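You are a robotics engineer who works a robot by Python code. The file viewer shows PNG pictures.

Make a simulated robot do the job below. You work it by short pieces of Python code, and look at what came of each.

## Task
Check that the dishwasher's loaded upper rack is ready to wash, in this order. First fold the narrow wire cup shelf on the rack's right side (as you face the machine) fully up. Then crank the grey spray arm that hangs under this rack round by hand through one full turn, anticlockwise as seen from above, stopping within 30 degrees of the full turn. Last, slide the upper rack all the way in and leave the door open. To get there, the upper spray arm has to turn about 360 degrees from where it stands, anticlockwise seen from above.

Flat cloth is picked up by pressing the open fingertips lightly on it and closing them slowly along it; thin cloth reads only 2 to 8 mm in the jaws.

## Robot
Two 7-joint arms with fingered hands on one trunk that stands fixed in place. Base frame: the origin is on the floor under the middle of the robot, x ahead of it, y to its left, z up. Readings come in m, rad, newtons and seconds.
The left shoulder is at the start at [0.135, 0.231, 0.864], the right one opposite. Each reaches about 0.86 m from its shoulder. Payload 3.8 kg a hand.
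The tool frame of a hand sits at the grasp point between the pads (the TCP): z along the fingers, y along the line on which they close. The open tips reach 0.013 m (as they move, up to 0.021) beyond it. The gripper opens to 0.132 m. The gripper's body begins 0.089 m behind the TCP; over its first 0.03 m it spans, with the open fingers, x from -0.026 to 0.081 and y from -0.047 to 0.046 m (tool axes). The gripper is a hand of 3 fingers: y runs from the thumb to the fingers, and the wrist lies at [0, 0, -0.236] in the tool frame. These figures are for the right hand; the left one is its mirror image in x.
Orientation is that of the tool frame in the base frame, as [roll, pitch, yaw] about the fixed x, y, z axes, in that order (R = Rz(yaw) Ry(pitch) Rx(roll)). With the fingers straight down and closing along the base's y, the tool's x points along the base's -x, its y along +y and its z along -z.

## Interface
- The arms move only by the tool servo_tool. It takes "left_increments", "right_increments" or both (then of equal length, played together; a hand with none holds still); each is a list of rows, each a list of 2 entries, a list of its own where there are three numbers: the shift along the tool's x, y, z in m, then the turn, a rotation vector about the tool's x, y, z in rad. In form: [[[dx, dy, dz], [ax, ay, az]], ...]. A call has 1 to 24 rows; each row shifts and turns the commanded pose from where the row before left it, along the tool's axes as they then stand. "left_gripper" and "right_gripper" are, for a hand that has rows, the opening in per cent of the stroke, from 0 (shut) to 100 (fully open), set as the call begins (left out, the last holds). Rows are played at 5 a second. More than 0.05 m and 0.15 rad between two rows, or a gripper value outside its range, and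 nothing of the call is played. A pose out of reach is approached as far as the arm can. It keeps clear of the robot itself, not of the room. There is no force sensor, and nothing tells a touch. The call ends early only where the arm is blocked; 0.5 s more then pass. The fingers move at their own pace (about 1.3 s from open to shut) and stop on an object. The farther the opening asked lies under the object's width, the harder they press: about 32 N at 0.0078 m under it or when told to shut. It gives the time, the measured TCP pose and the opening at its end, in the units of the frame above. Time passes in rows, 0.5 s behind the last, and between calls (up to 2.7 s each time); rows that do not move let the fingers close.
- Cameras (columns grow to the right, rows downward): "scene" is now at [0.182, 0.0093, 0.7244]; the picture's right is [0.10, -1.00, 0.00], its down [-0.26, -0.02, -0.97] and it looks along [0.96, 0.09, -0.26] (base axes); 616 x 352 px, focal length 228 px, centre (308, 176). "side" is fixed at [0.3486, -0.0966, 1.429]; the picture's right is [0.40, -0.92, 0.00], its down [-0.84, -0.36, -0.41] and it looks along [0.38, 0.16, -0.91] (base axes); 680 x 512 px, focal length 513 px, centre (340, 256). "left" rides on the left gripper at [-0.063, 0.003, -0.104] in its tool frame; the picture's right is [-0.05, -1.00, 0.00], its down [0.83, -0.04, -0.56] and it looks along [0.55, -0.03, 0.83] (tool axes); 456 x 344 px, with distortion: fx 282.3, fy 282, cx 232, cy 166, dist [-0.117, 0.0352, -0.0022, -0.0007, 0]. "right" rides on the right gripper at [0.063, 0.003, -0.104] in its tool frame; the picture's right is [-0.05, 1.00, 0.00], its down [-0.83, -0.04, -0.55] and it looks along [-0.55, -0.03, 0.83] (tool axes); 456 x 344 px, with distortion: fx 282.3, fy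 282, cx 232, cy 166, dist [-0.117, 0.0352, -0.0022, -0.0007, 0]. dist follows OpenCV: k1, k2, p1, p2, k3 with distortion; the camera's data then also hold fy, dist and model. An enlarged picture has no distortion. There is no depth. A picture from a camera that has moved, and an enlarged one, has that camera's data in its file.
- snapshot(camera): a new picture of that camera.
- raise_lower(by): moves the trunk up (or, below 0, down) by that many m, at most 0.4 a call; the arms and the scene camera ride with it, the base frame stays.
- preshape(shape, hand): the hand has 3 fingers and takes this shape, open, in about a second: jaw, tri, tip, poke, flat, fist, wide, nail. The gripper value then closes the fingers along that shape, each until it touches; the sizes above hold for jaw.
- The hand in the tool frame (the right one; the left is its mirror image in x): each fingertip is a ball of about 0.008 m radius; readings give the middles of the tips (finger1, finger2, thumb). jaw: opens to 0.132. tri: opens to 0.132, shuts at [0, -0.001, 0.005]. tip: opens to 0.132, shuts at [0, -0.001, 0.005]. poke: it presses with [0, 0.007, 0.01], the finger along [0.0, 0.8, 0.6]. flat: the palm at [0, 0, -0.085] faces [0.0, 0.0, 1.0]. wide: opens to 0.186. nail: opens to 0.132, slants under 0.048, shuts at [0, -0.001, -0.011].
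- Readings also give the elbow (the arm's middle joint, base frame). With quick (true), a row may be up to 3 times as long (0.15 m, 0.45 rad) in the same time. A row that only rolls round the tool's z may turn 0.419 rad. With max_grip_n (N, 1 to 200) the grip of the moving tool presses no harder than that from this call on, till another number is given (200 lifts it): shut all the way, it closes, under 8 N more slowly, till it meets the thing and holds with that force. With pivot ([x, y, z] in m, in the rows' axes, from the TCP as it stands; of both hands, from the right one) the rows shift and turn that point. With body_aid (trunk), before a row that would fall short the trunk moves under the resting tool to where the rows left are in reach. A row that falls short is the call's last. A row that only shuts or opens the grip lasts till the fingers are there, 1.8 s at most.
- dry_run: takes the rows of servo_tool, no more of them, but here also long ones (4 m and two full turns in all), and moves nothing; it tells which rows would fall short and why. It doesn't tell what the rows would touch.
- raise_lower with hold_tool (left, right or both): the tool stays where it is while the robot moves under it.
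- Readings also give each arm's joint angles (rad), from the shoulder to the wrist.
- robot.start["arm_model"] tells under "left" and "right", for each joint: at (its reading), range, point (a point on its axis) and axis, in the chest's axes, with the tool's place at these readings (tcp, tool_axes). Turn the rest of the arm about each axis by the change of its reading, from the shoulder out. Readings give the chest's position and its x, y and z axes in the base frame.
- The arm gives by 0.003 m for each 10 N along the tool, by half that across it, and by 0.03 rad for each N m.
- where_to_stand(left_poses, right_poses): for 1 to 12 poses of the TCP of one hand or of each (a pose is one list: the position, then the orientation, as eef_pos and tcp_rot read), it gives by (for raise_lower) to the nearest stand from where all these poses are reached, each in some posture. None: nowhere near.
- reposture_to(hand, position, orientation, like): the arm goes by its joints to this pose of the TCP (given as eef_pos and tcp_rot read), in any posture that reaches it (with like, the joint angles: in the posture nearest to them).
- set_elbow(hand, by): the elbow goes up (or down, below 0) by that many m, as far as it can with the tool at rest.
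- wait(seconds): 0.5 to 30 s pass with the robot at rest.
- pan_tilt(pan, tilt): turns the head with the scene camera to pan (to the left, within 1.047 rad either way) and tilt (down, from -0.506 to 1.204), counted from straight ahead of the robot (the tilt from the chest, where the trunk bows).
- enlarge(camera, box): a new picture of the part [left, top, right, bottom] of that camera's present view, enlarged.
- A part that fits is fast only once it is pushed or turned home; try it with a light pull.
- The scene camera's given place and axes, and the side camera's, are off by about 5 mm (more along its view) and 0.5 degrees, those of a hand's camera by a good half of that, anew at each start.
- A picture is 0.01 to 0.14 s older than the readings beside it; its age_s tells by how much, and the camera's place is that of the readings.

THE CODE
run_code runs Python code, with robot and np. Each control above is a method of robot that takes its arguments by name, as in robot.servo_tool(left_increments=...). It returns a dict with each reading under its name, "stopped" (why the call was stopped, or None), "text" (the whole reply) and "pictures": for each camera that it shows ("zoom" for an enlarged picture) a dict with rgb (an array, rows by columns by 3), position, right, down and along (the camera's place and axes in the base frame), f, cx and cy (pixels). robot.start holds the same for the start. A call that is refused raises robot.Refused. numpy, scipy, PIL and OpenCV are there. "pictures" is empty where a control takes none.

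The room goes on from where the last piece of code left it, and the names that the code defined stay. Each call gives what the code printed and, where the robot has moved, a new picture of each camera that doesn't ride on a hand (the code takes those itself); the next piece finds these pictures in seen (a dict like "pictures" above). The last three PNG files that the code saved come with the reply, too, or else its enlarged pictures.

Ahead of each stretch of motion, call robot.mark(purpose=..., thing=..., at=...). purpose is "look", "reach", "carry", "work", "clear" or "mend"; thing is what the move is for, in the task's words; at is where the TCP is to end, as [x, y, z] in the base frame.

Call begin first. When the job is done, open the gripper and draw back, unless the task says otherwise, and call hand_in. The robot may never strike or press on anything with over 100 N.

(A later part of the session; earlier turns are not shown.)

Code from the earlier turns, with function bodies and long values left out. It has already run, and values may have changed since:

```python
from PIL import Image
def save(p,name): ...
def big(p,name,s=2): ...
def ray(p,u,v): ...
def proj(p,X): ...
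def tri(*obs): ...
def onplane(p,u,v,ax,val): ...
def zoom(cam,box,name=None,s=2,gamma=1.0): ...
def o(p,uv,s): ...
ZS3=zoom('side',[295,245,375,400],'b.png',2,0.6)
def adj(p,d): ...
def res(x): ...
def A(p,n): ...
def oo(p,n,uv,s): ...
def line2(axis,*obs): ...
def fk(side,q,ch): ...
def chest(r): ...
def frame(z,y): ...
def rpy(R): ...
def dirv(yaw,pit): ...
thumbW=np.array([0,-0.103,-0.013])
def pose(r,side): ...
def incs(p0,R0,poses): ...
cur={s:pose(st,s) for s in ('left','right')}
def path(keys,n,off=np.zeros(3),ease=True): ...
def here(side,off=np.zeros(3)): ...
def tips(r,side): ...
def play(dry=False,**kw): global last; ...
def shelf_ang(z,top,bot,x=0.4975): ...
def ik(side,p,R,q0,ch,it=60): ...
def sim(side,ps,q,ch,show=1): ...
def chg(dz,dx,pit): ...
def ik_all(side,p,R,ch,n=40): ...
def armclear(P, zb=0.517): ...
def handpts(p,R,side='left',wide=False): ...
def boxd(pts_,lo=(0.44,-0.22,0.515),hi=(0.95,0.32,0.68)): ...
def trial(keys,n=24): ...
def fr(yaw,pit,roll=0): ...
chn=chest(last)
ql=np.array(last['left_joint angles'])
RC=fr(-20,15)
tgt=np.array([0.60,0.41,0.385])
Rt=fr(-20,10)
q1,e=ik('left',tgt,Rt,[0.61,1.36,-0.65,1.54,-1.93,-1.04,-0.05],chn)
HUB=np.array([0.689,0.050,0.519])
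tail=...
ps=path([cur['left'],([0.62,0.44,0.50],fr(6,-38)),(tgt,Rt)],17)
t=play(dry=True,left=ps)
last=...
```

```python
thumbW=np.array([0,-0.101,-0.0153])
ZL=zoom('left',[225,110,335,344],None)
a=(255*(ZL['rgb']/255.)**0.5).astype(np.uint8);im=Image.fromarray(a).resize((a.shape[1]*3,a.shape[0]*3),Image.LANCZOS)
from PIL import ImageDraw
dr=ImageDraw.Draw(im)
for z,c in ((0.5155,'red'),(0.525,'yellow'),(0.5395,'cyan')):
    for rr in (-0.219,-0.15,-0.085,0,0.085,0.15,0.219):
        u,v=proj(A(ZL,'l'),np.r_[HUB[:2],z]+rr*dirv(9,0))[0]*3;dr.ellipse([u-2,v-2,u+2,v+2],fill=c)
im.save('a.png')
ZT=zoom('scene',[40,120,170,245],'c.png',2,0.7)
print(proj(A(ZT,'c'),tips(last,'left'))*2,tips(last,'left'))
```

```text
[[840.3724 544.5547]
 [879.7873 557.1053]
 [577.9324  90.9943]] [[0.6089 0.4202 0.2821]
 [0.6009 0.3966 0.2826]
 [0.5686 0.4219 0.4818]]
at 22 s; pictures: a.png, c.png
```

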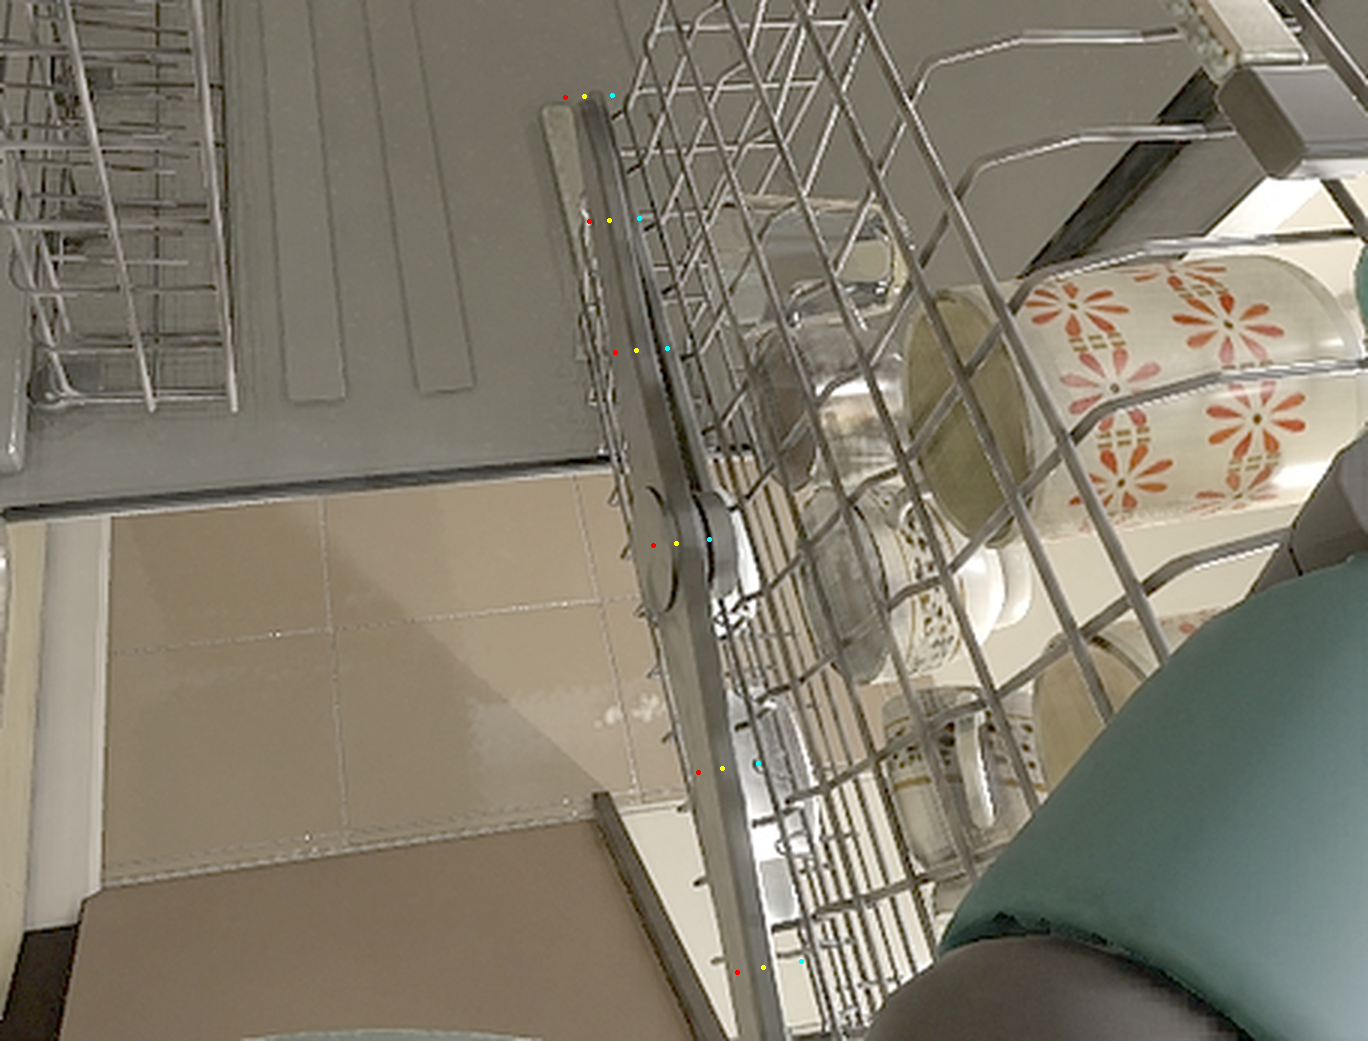

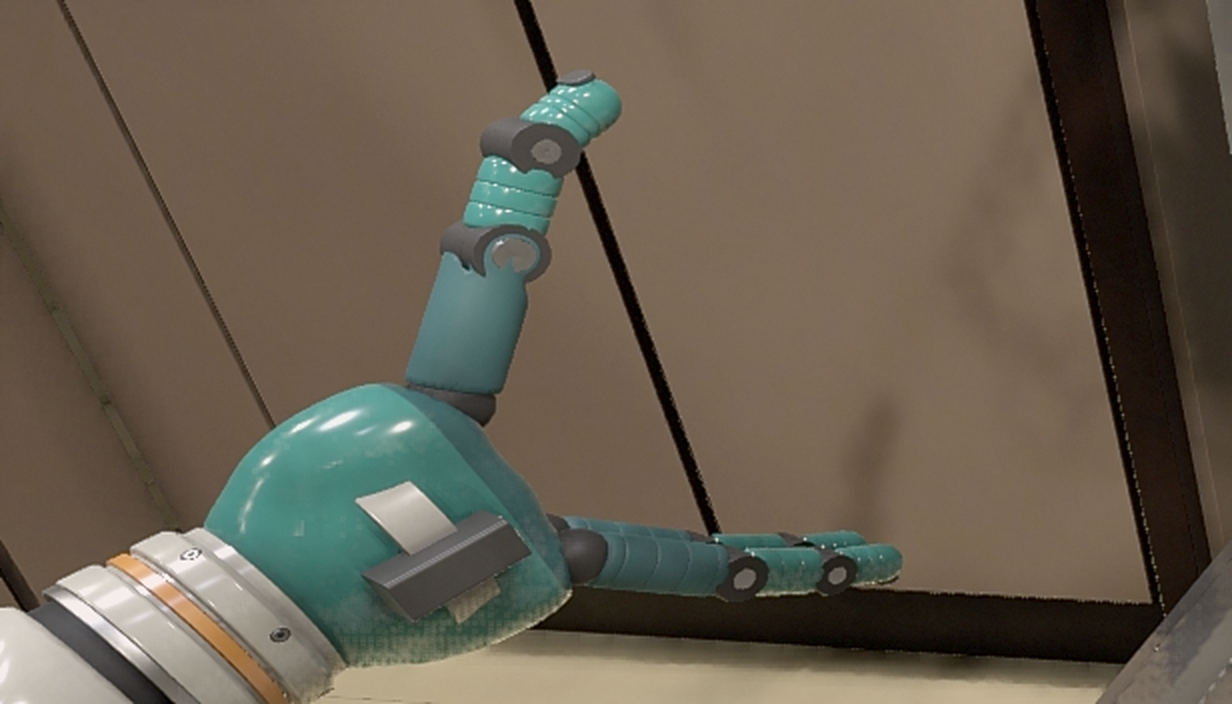

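```python
p,R=pose(last,'left')
for uv in [(450,400),(497,250),(530,148),(595,103)]:
    o_,d=ray(*oo(ZT,'c',uv,2));n=R[:,0];X=o_+d*((p-o_)@n)/(d@n);print(R.T@(X-p))
print('hub from below',tri(oo(ZL,'l',(650,550),3),oo(ZS3,'s',(730,205),2)), onplane(*oo(ZL,'l',(650,550),3),1,0.05))
RC=fr(-20,16);RAD=0.088
def cp(a,z=0.519): return np.r_[HUB[:2],z]+RAD*dirv(a,0)
ps=path([here('left',thumbW),([0.585,0.22,0.487],RC),(cp(146,0.497),RC),(cp(150,0.518),RC)],15,thumbW)
t=play(dry=True,left=ps);print(t)
out=sim('left',ps,last['left_joint angles'],chest(last),0);print([float(armclear(P)[1]) for q,P in out])
if 'every row' in t:
    robot.mark(purpose='reach',thing='spray arm',at=list(map(float,ps[-1][0])))
    r=play(left=ps)
    LU=robot.snapshot(camera='left')['pictures']['left'];big(LU,'l.png')
    ZU=zoom('scene',[265,80,365,140],'c.png',2,0.55)
    print(proj(A(ZU,'c'),tips(last,'left')[2])*2)
```

```text
[-0.     -0.0273 -0.089 ]
[-0.     -0.0641 -0.0573]
[-0.     -0.0895 -0.0351]
[-0.     -0.0958 -0.0128]
hub from below (array([0.6916, 0.0511, 0.5155]), [0.0047, 0.0047]) [0.6874 0.05   0.5135]
every row is in reach
left fingertips at the last pose, as now bent (base frame): [[0.672, 0.086, 0.323], [0.664, 0.063, 0.323], [0.613, 0.095, 0.517]]
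[0.355, 0.342, 0.323, 0.306, 0.289, 0.272, 0.257, 0.243, 0.23, 0.215, 0.202, 0.192, 0.185, 0.173, 0.165]
left t 25.3 stopped None pos [0.6513 0.0805 0.4237] err [-0.0015  0.0011 -0.0014] [-0.0025  0.0003  0.0041] 
 q [1.061, 0.777, -0.857, 1.761, -1.543, -0.834, -1.035] elbow [0.2835, 0.3982, 0.44] 
 tips [[0.6707, 0.0871, 0.322], [0.6628, 0.0635, 0.3224], [0.6106, 0.095, 0.5171]]
[[223.0285 405.0791]]
at 25 s; pictures: scene, side, l.png, c.png
```

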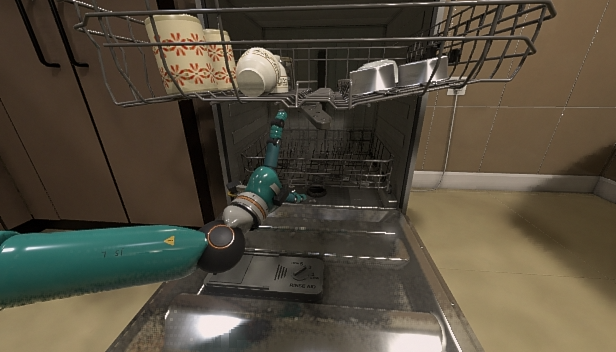

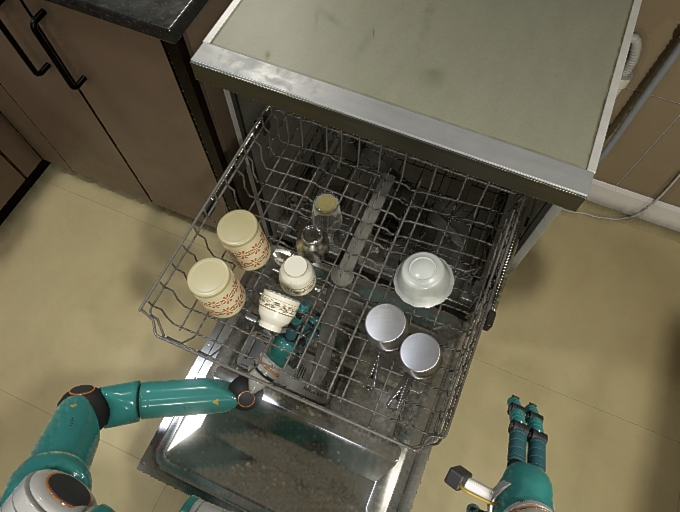

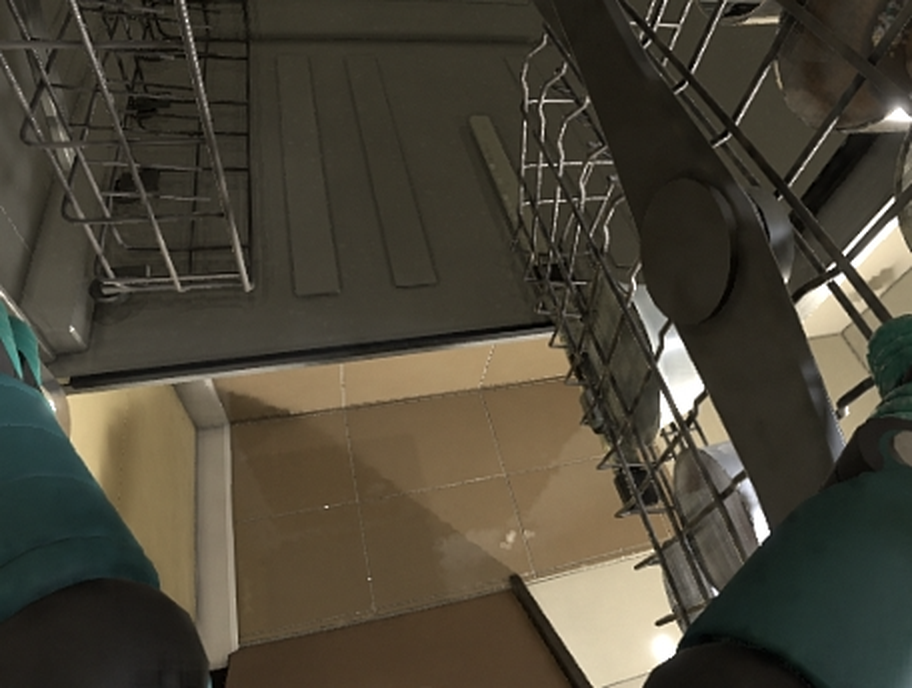

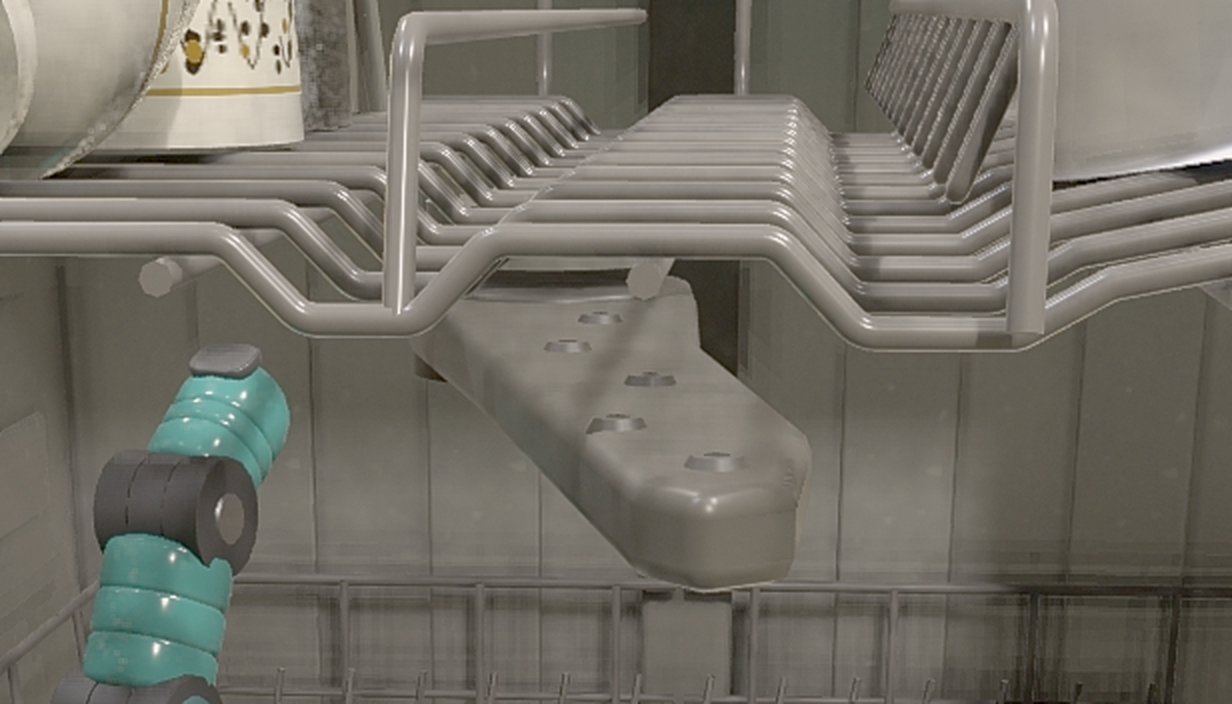

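```python
S_start=robot.snapshot(camera='side')['pictures']['side']
ZS_start=zoom('side',[270,160,430,420])
ZU_start=ZU
def zprof(a): return float(np.interp(a,[150,175,300,332,380,410,490,520,540],[0.518,0.520,0.520,0.517,0.517,0.527,0.527,0.520,0.520]))
def arc(a0,a1,n,tail=3):
    v=np.minimum(1,np.minimum((np.arange(n)+1)/3,(n-np.arange(n)-0.3)/tail));t=np.cumsum(v)/v.sum()
    return [(cp(a,zprof(a))-RC@thumbW,RC) for a in a0+(a1-a0)*t]
print(onplane(*oo(ZU,'c',(550,270),2),0,0.667),onplane(*oo(ZU,'c',(228,345),2),0,0.607))
ps=arc(150,315,22,4)
t=play(dry=True,left=ps);print(t)
if 'every row' in t:
    robot.mark(purpose='work',thing='spray arm',at=list(map(float,ps[-1][0])))
    r=play(left=ps);print(r['left_fingertips'])
    LU=robot.snapshot(camera='left')['pictures']['left'];big(LU,'l.png')
    ZU=zoom('scene',[245,70,405,160],'c.png',2,0.55)
    ZS2=zoom('side',[270,160,430,420],'b.png',2,0.65)
```

```text
[0.667  0.049  0.5323] [0.607  0.093  0.5265]
every row is in reach
left fingertips at the last pose, as now bent (base frame): [[0.81, -0.021, 0.324], [0.802, -0.043, 0.324], [0.75, -0.012, 0.518]]
left t 30.0 stopped None pos [ 0.7901 -0.0258  0.426 ] err [-0.0011  0.001   0.0003] [ 0.0005 -0.0023 -0.0014] 
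 q [1.482, 0.433, -0.916, 1.093, -1.609, -0.757, -0.813] elbow [0.387, 0.2593, 0.4558] 
 tips [[0.8096, -0.0199, 0.3242], [0.8017, -0.0435, 0.3249], [0.7494, -0.0108, 0.5192]]
[[-0.0124, 0.1023, -0.0124], [0.0125, 0.1019, -0.0117], [-0.0001, -0.1016, -0.016]]
at 30 s; pictures: scene, side, l.png, c.png, b.png
```

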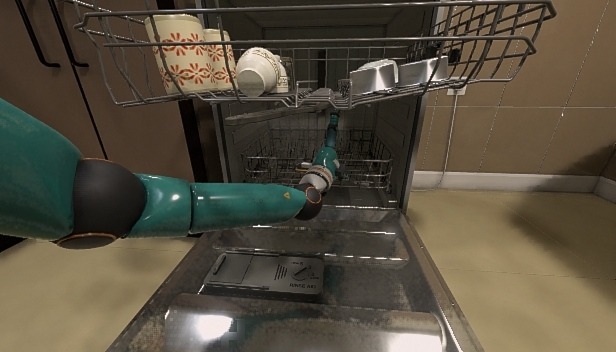

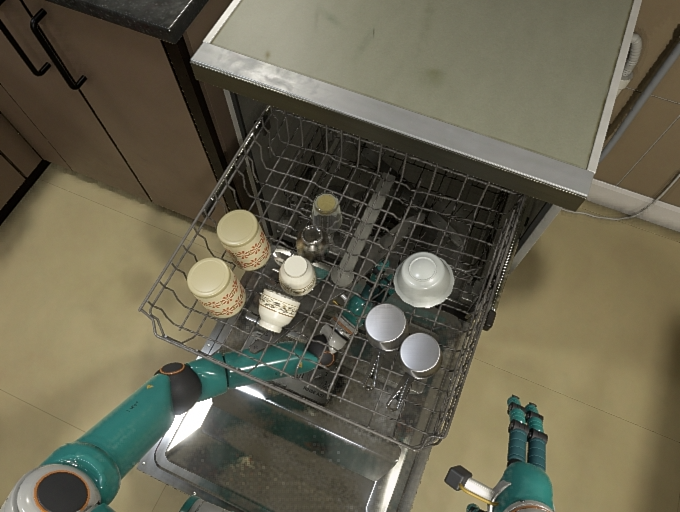

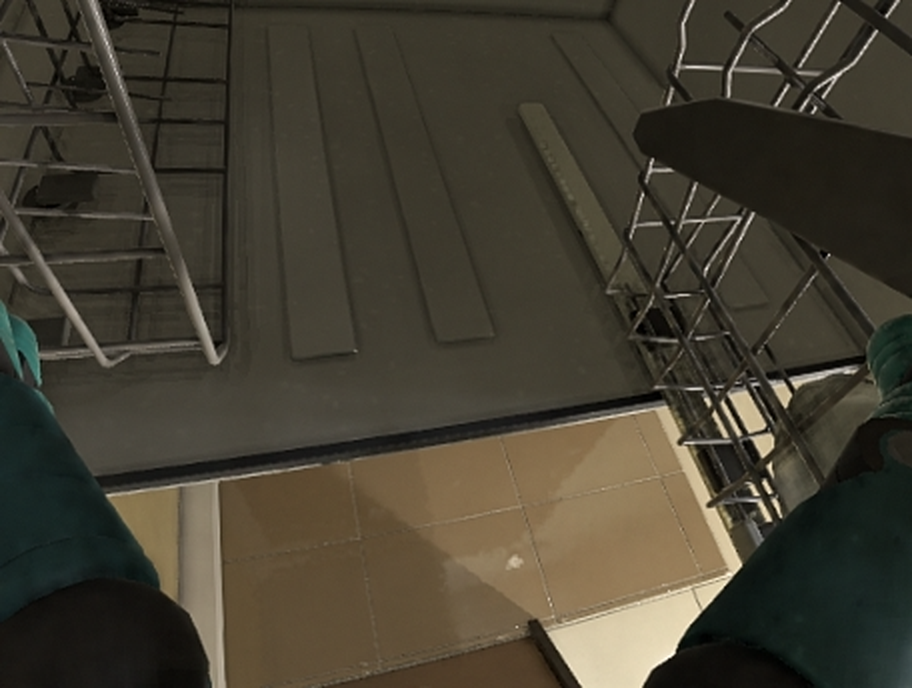

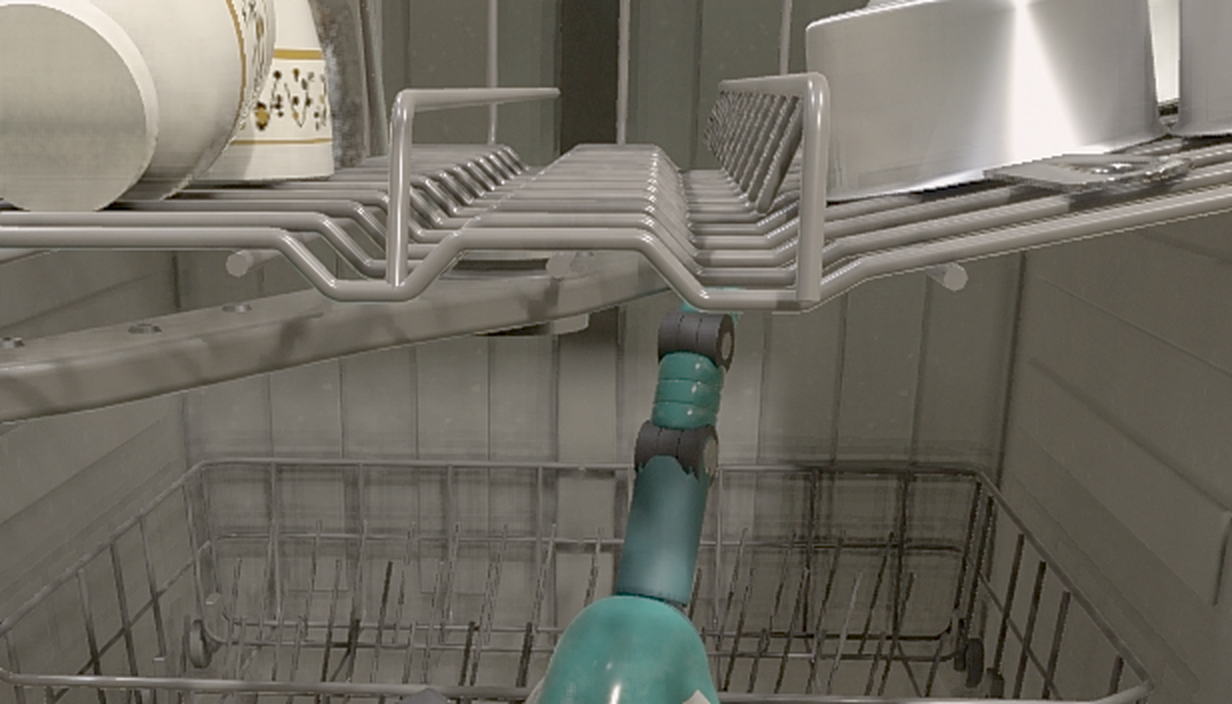

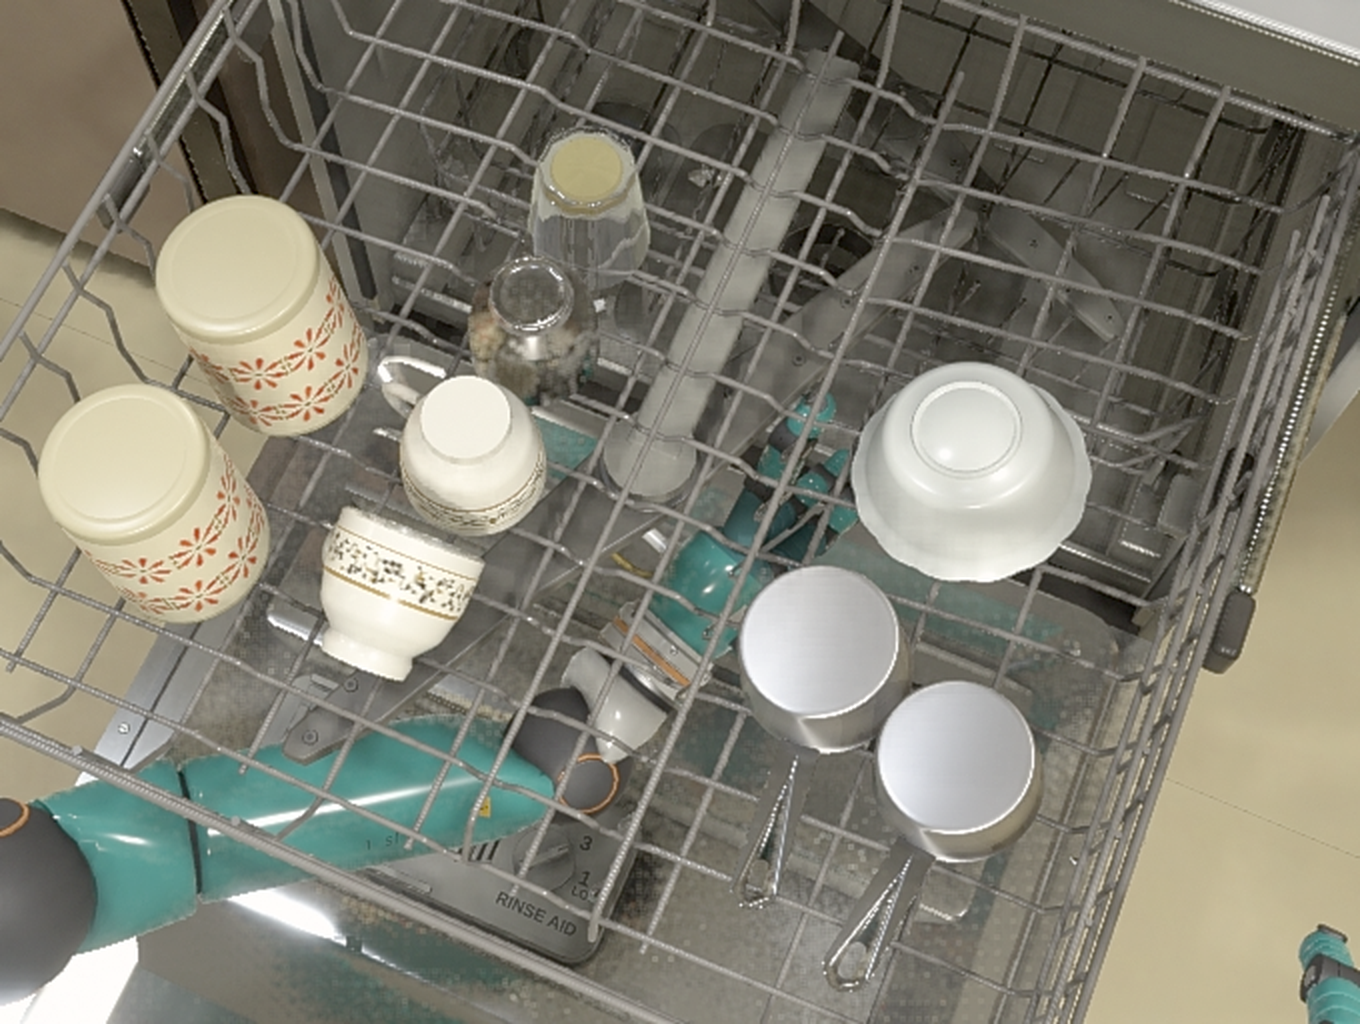

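```python
def bang(z,uv):
    P=onplane(*oo(z,'s',uv,2),2,0.5268);return P,np.degrees(np.arctan2(P[1]-HUB[1],P[0]-HUB[0]))%360
print('start',bang(ZS_start,(545,876)),'now',bang(ZS2,(310,738)))
ps=arc(315,505,24,4)
t=play(dry=True,left=ps);print(t)
out=sim('left',ps,last['left_joint angles'],chest(last),0);cl=[tuple(map(float,armclear(P))) for q,P in out];print(cl)
if 'every row' in t and np.min(cl)>0.075:
    robot.mark(purpose='work',thing='spray arm',at=list(map(float,ps[-1][0])))
    r=play(left=ps);print(r['left_fingertips'])
    LU=robot.snapshot(camera='left')['pictures']['left'];big(LU,'l.png')
    ZU=zoom('scene',[245,70,405,160],'c.png',2,0.55)
    ZS2=zoom('side',[270,160,430,420],'b.png',2,0.65)
```

```text
start (array([0.4899, 0.0153, 0.5268]), np.float64(189.8864514442516)) now (array([0.5038, 0.1388, 0.5268]), np.float64(154.38313734984538))
every row is in reach
left fingertips at the last pose, as now bent (base frame): [[0.676, 0.092, 0.329], [0.668, 0.069, 0.329], [0.616, 0.101, 0.523]]
[(0.097, 0.106), (0.093, 0.104), (0.089, 0.103), (0.086, 0.102), (0.085, 0.103), (0.085, 0.105), (0.086, 0.108), (0.089, 0.112), (0.091, 0.115), (0.095, 0.119), (0.099, 0.122), (0.103, 0.126), (0.108, 0.13), (0.113, 0.135), (0.118, 0.139), (0.123, 0.143), (0.127, 0.146), (0.132, 0.149), (0.137, 0.152), (0.143, 0.154), (0.148, 0.156), (0.153, 0.158), (0.155, 0.159), (0.156, 0.16)]
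left t 35.3 stopped None pos [0.6565 0.0847 0.4299] err [-0.0004 -0.0012 -0.0007] [ 0.0005 -0.0029 -0.0033] 
 q [1.077, 0.803, -0.866, 1.772, -1.524, -0.845, -1.023] elbow [0.2858, 0.4043, 0.445] 
 tips [[0.6759, 0.0904, 0.3281], [0.668, 0.0668, 0.3288], [0.6156, 0.0996, 0.5229]]
[[-0.0124, 0.1023, -0.0124], [0.0125, 0.1019, -0.0117], [0.0003, -0.1014, -0.0162]]
at 35 s; pictures: scene, side, l.png, c.png, b.png
```

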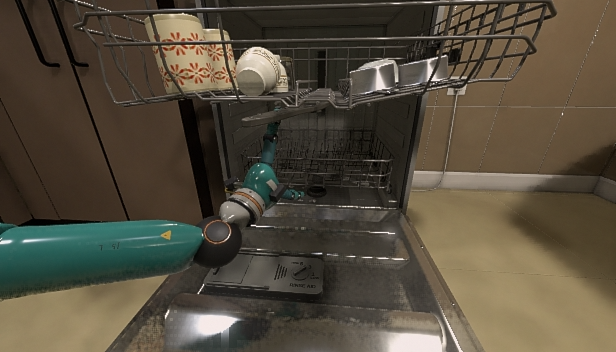

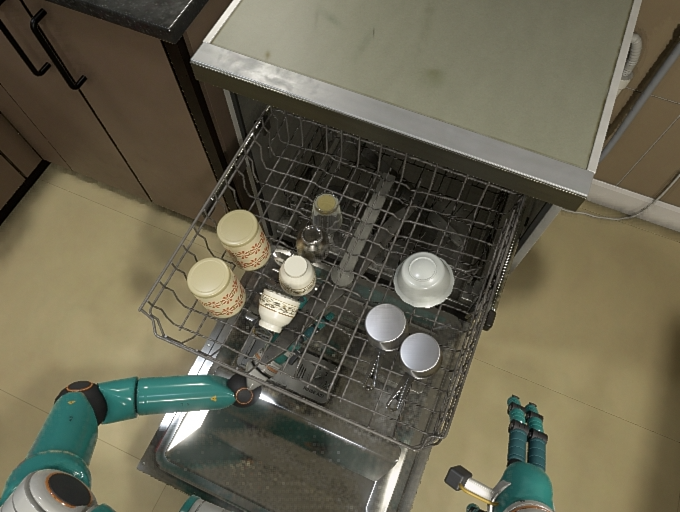

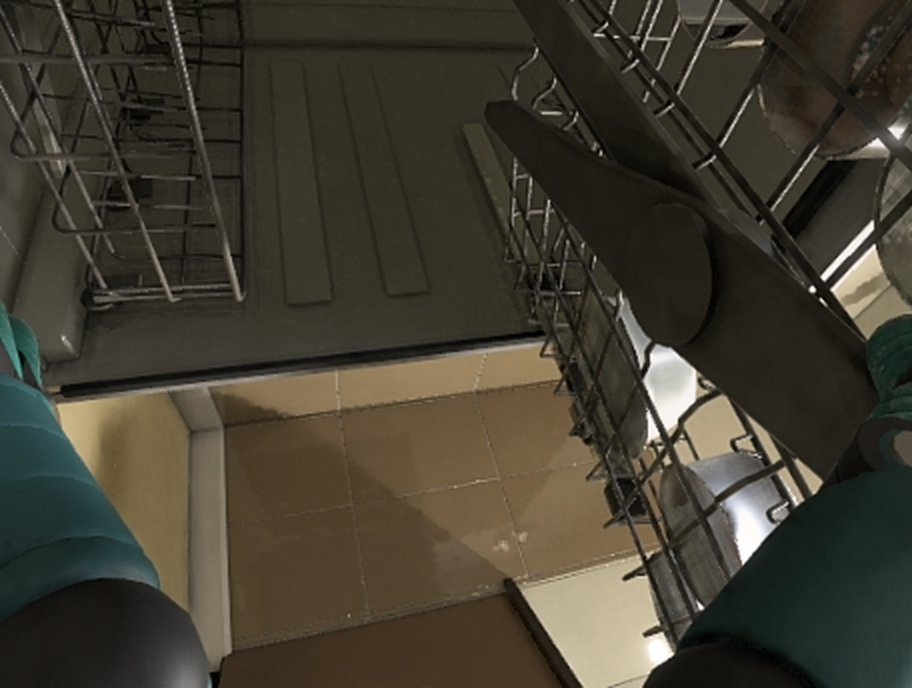

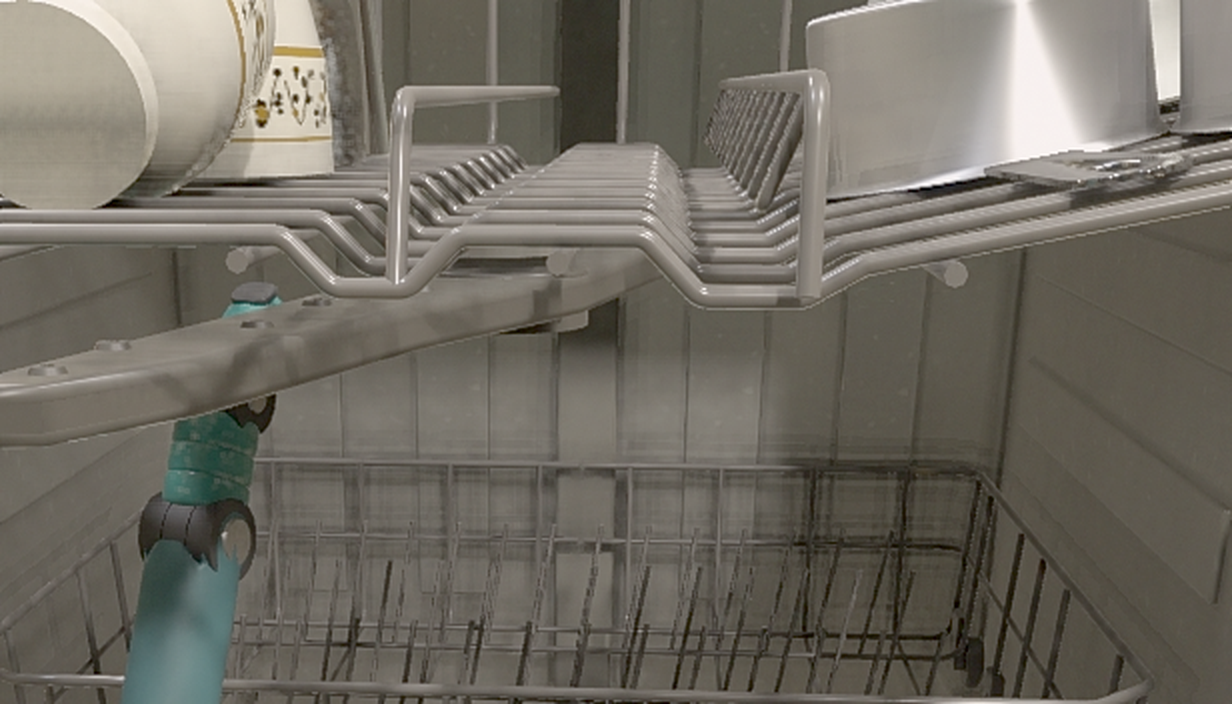

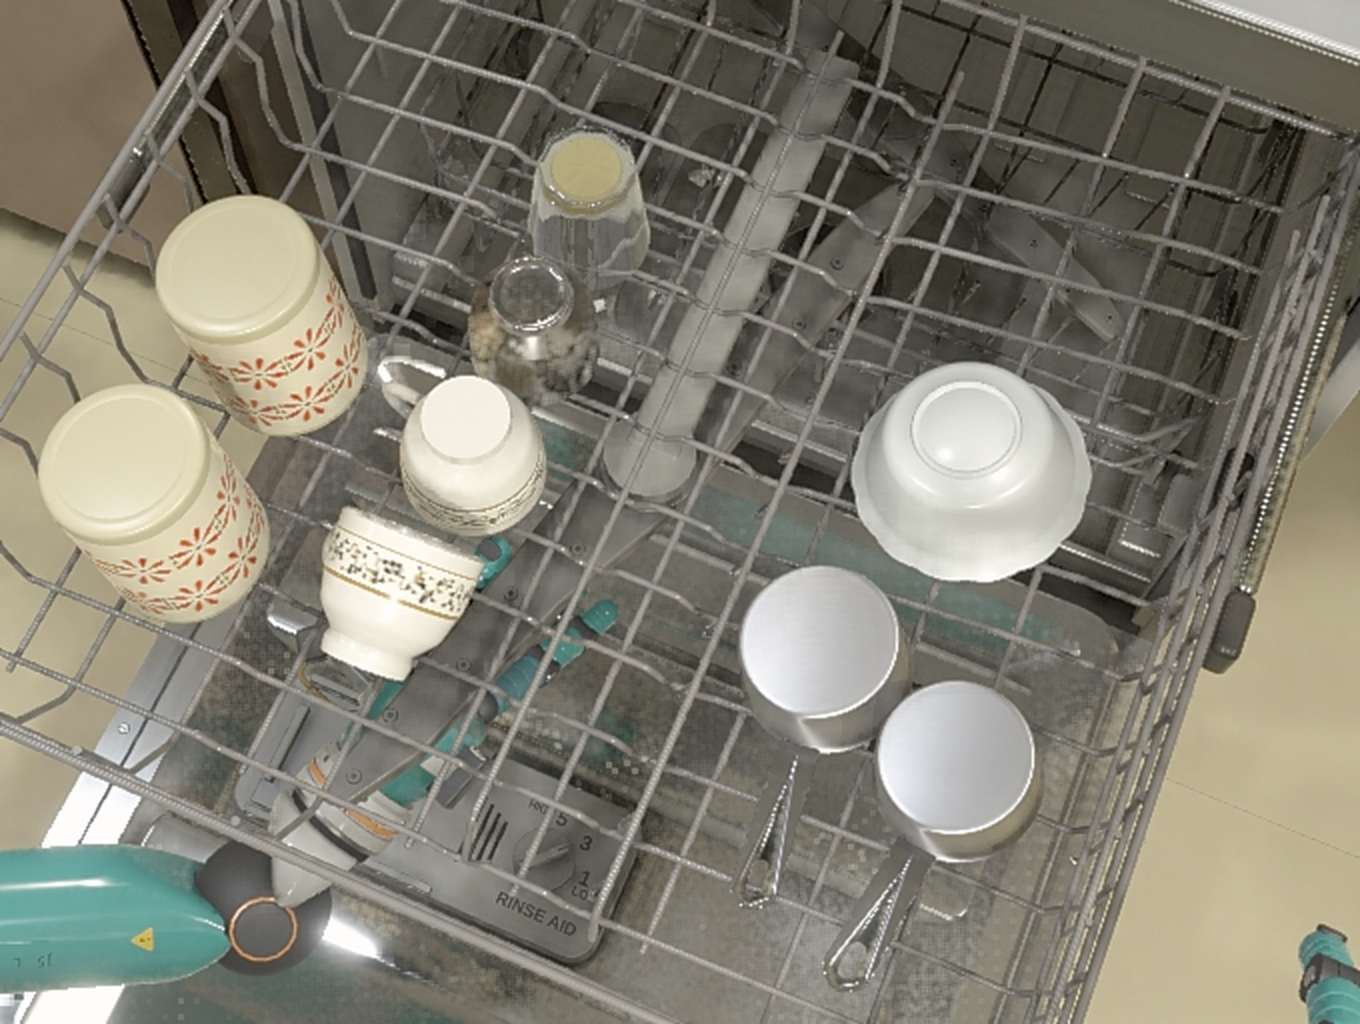

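```python
def bl(z,uvs,s=2):
    P=np.array([onplane(*oo(z,'s',uv,s),2,0.5265)[:2] for uv in uvs])-HUB[:2]
    a=np.degrees(np.arctan2(P[:,1],P[:,0]))%360
    print([(round(float(np.linalg.norm(p)),4),round(float(b),1)) for p,b in zip(P,a)])
print('start A');bl(ZS3,[(552,909),(622,655),(631,512),(693,395)])
print('mid B');bl(ZS2,[(310,738),(350,685)]);print('mid A far');bl(ZS2,[(799,360)])
print('now near');bl(ZS2,[(353,776),(390,715),(463,664),(511,593),(577,548)]);print('now far');bl(ZS2,[(837,263),(800,324)])
ZS4=zoom('side',[255,265,365,385],'b.png',2,0.6)
ZS5=zoom('side',[345,185,425,275],'a.png',2,0.5)
ZU2=zoom('scene',[235,85,335,140],'c.png',2,0.55)
```

```text
start A
[(0.2023, 189.9), (0.1319, 190.3), (0.0926, 186.0), (0.0552, 192.1)]
mid B
[(0.2054, 154.4), (0.1767, 151.8)]
mid A far
[(0.0913, 330.5)]
now near
[(0.2031, 161.9), (0.1721, 159.5), (0.1324, 162.3), (0.0929, 158.3), (0.0557, 164.2)]
now far
[(0.1438, 342.8), (0.1051, 338.8)]
at 35 s; pictures: b.png, a.png, c.png
```

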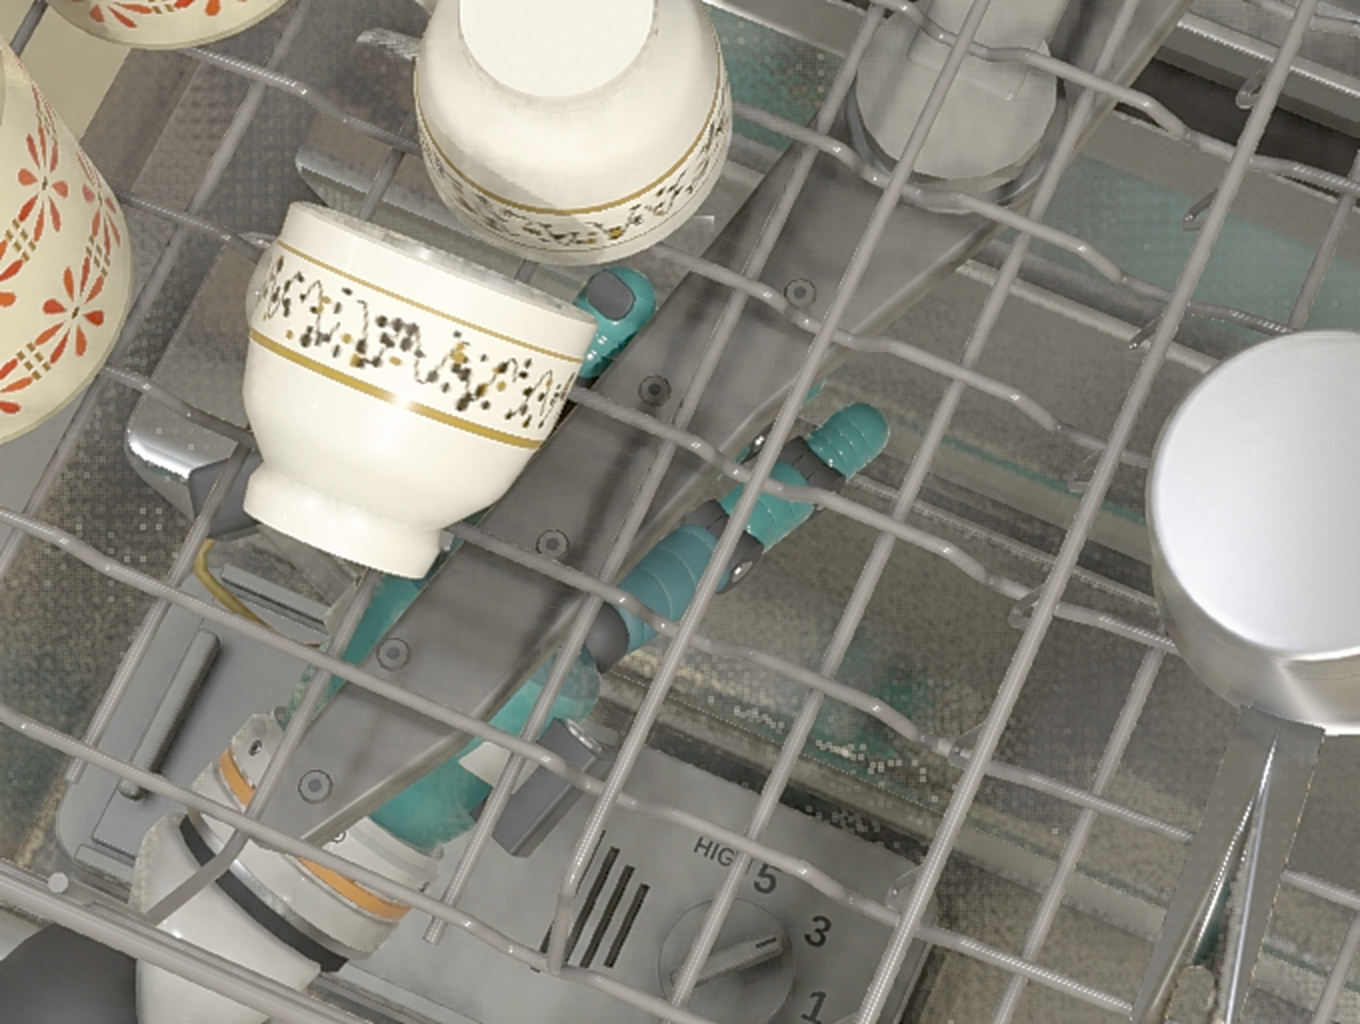

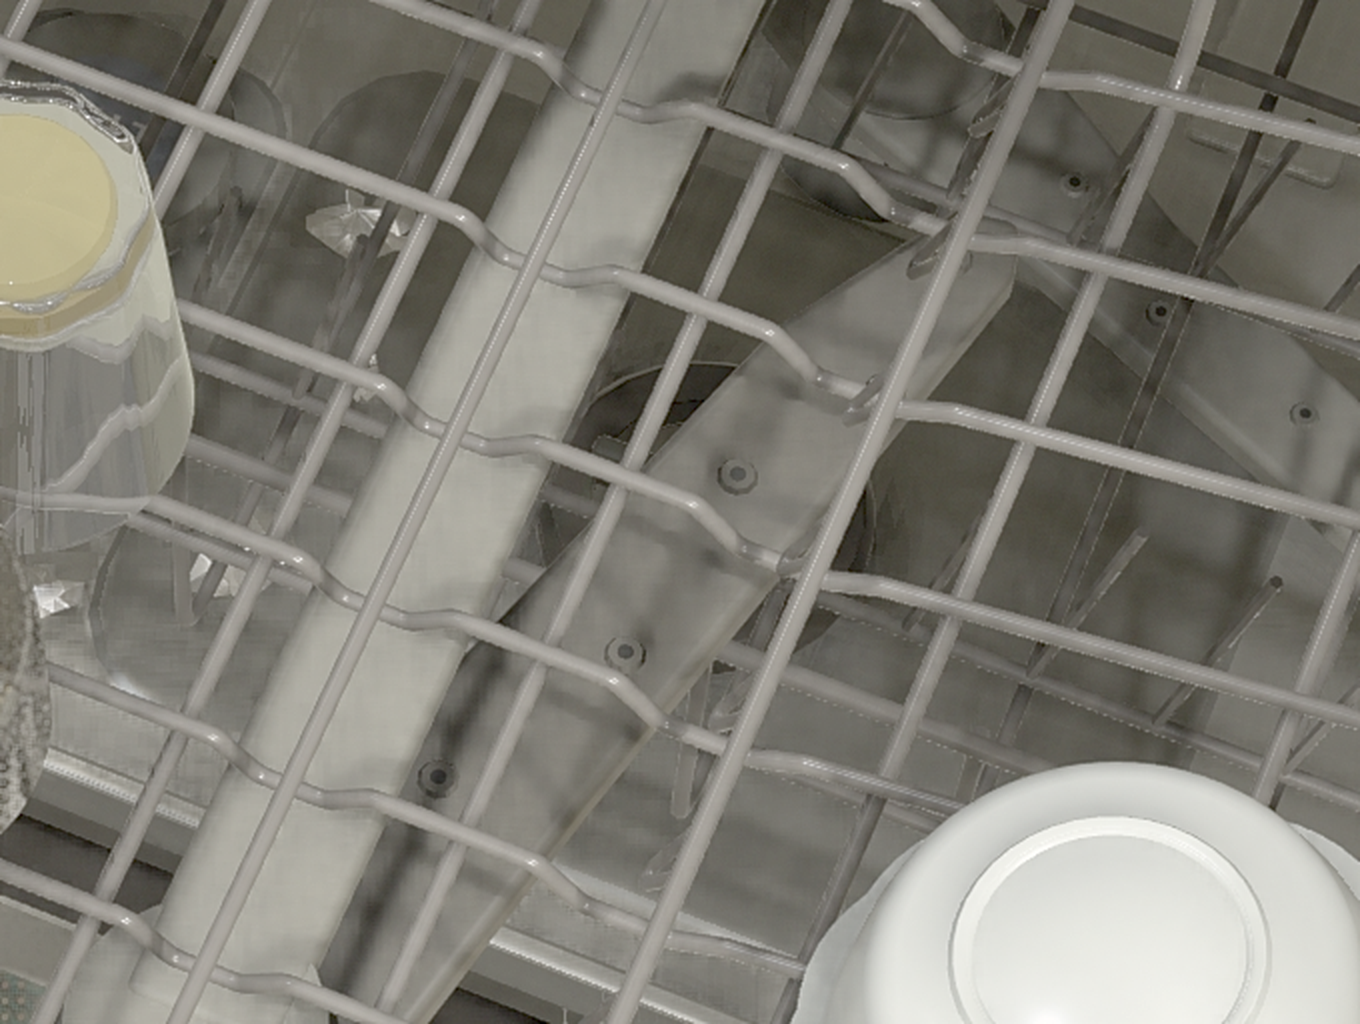

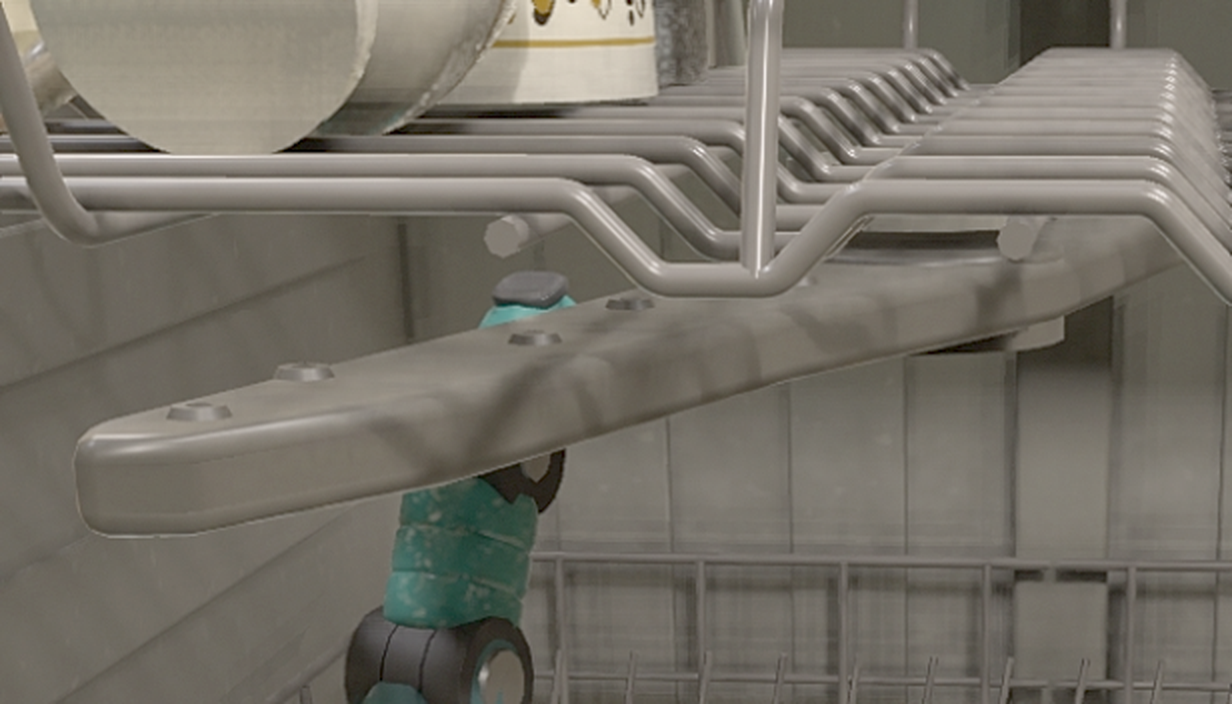

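```python
ps=arc(505,533,6,3)
robot.mark(purpose='work',thing='spray arm',at=list(map(float,ps[-1][0])))
r=play(left=ps)
ZS2=zoom('side',[270,160,430,420],'b.png',2,0.65)
ZU=zoom('scene',[265,80,365,140],'c.png',2,0.55)
ZB=zoom('scene',[200,0,450,215],'a.png',2,0.55)
```

```text
left t 36.8 stopped None pos [0.6412 0.0466 0.4267] err [-0.0004  0.0004 -0.0004] [ 0.0005 -0.0029 -0.0033] 
 q [1.093, 0.71, -0.908, 1.761, -1.517, -0.874, -1.115] elbow [0.2879, 0.3803, 0.4333] 
 tips [[0.6606, 0.0523, 0.3249], [0.6527, 0.0287, 0.3256], [0.6003, 0.0615, 0.5197]]
at 37 s; pictures: scene, side, b.png, c.png, a.png
```

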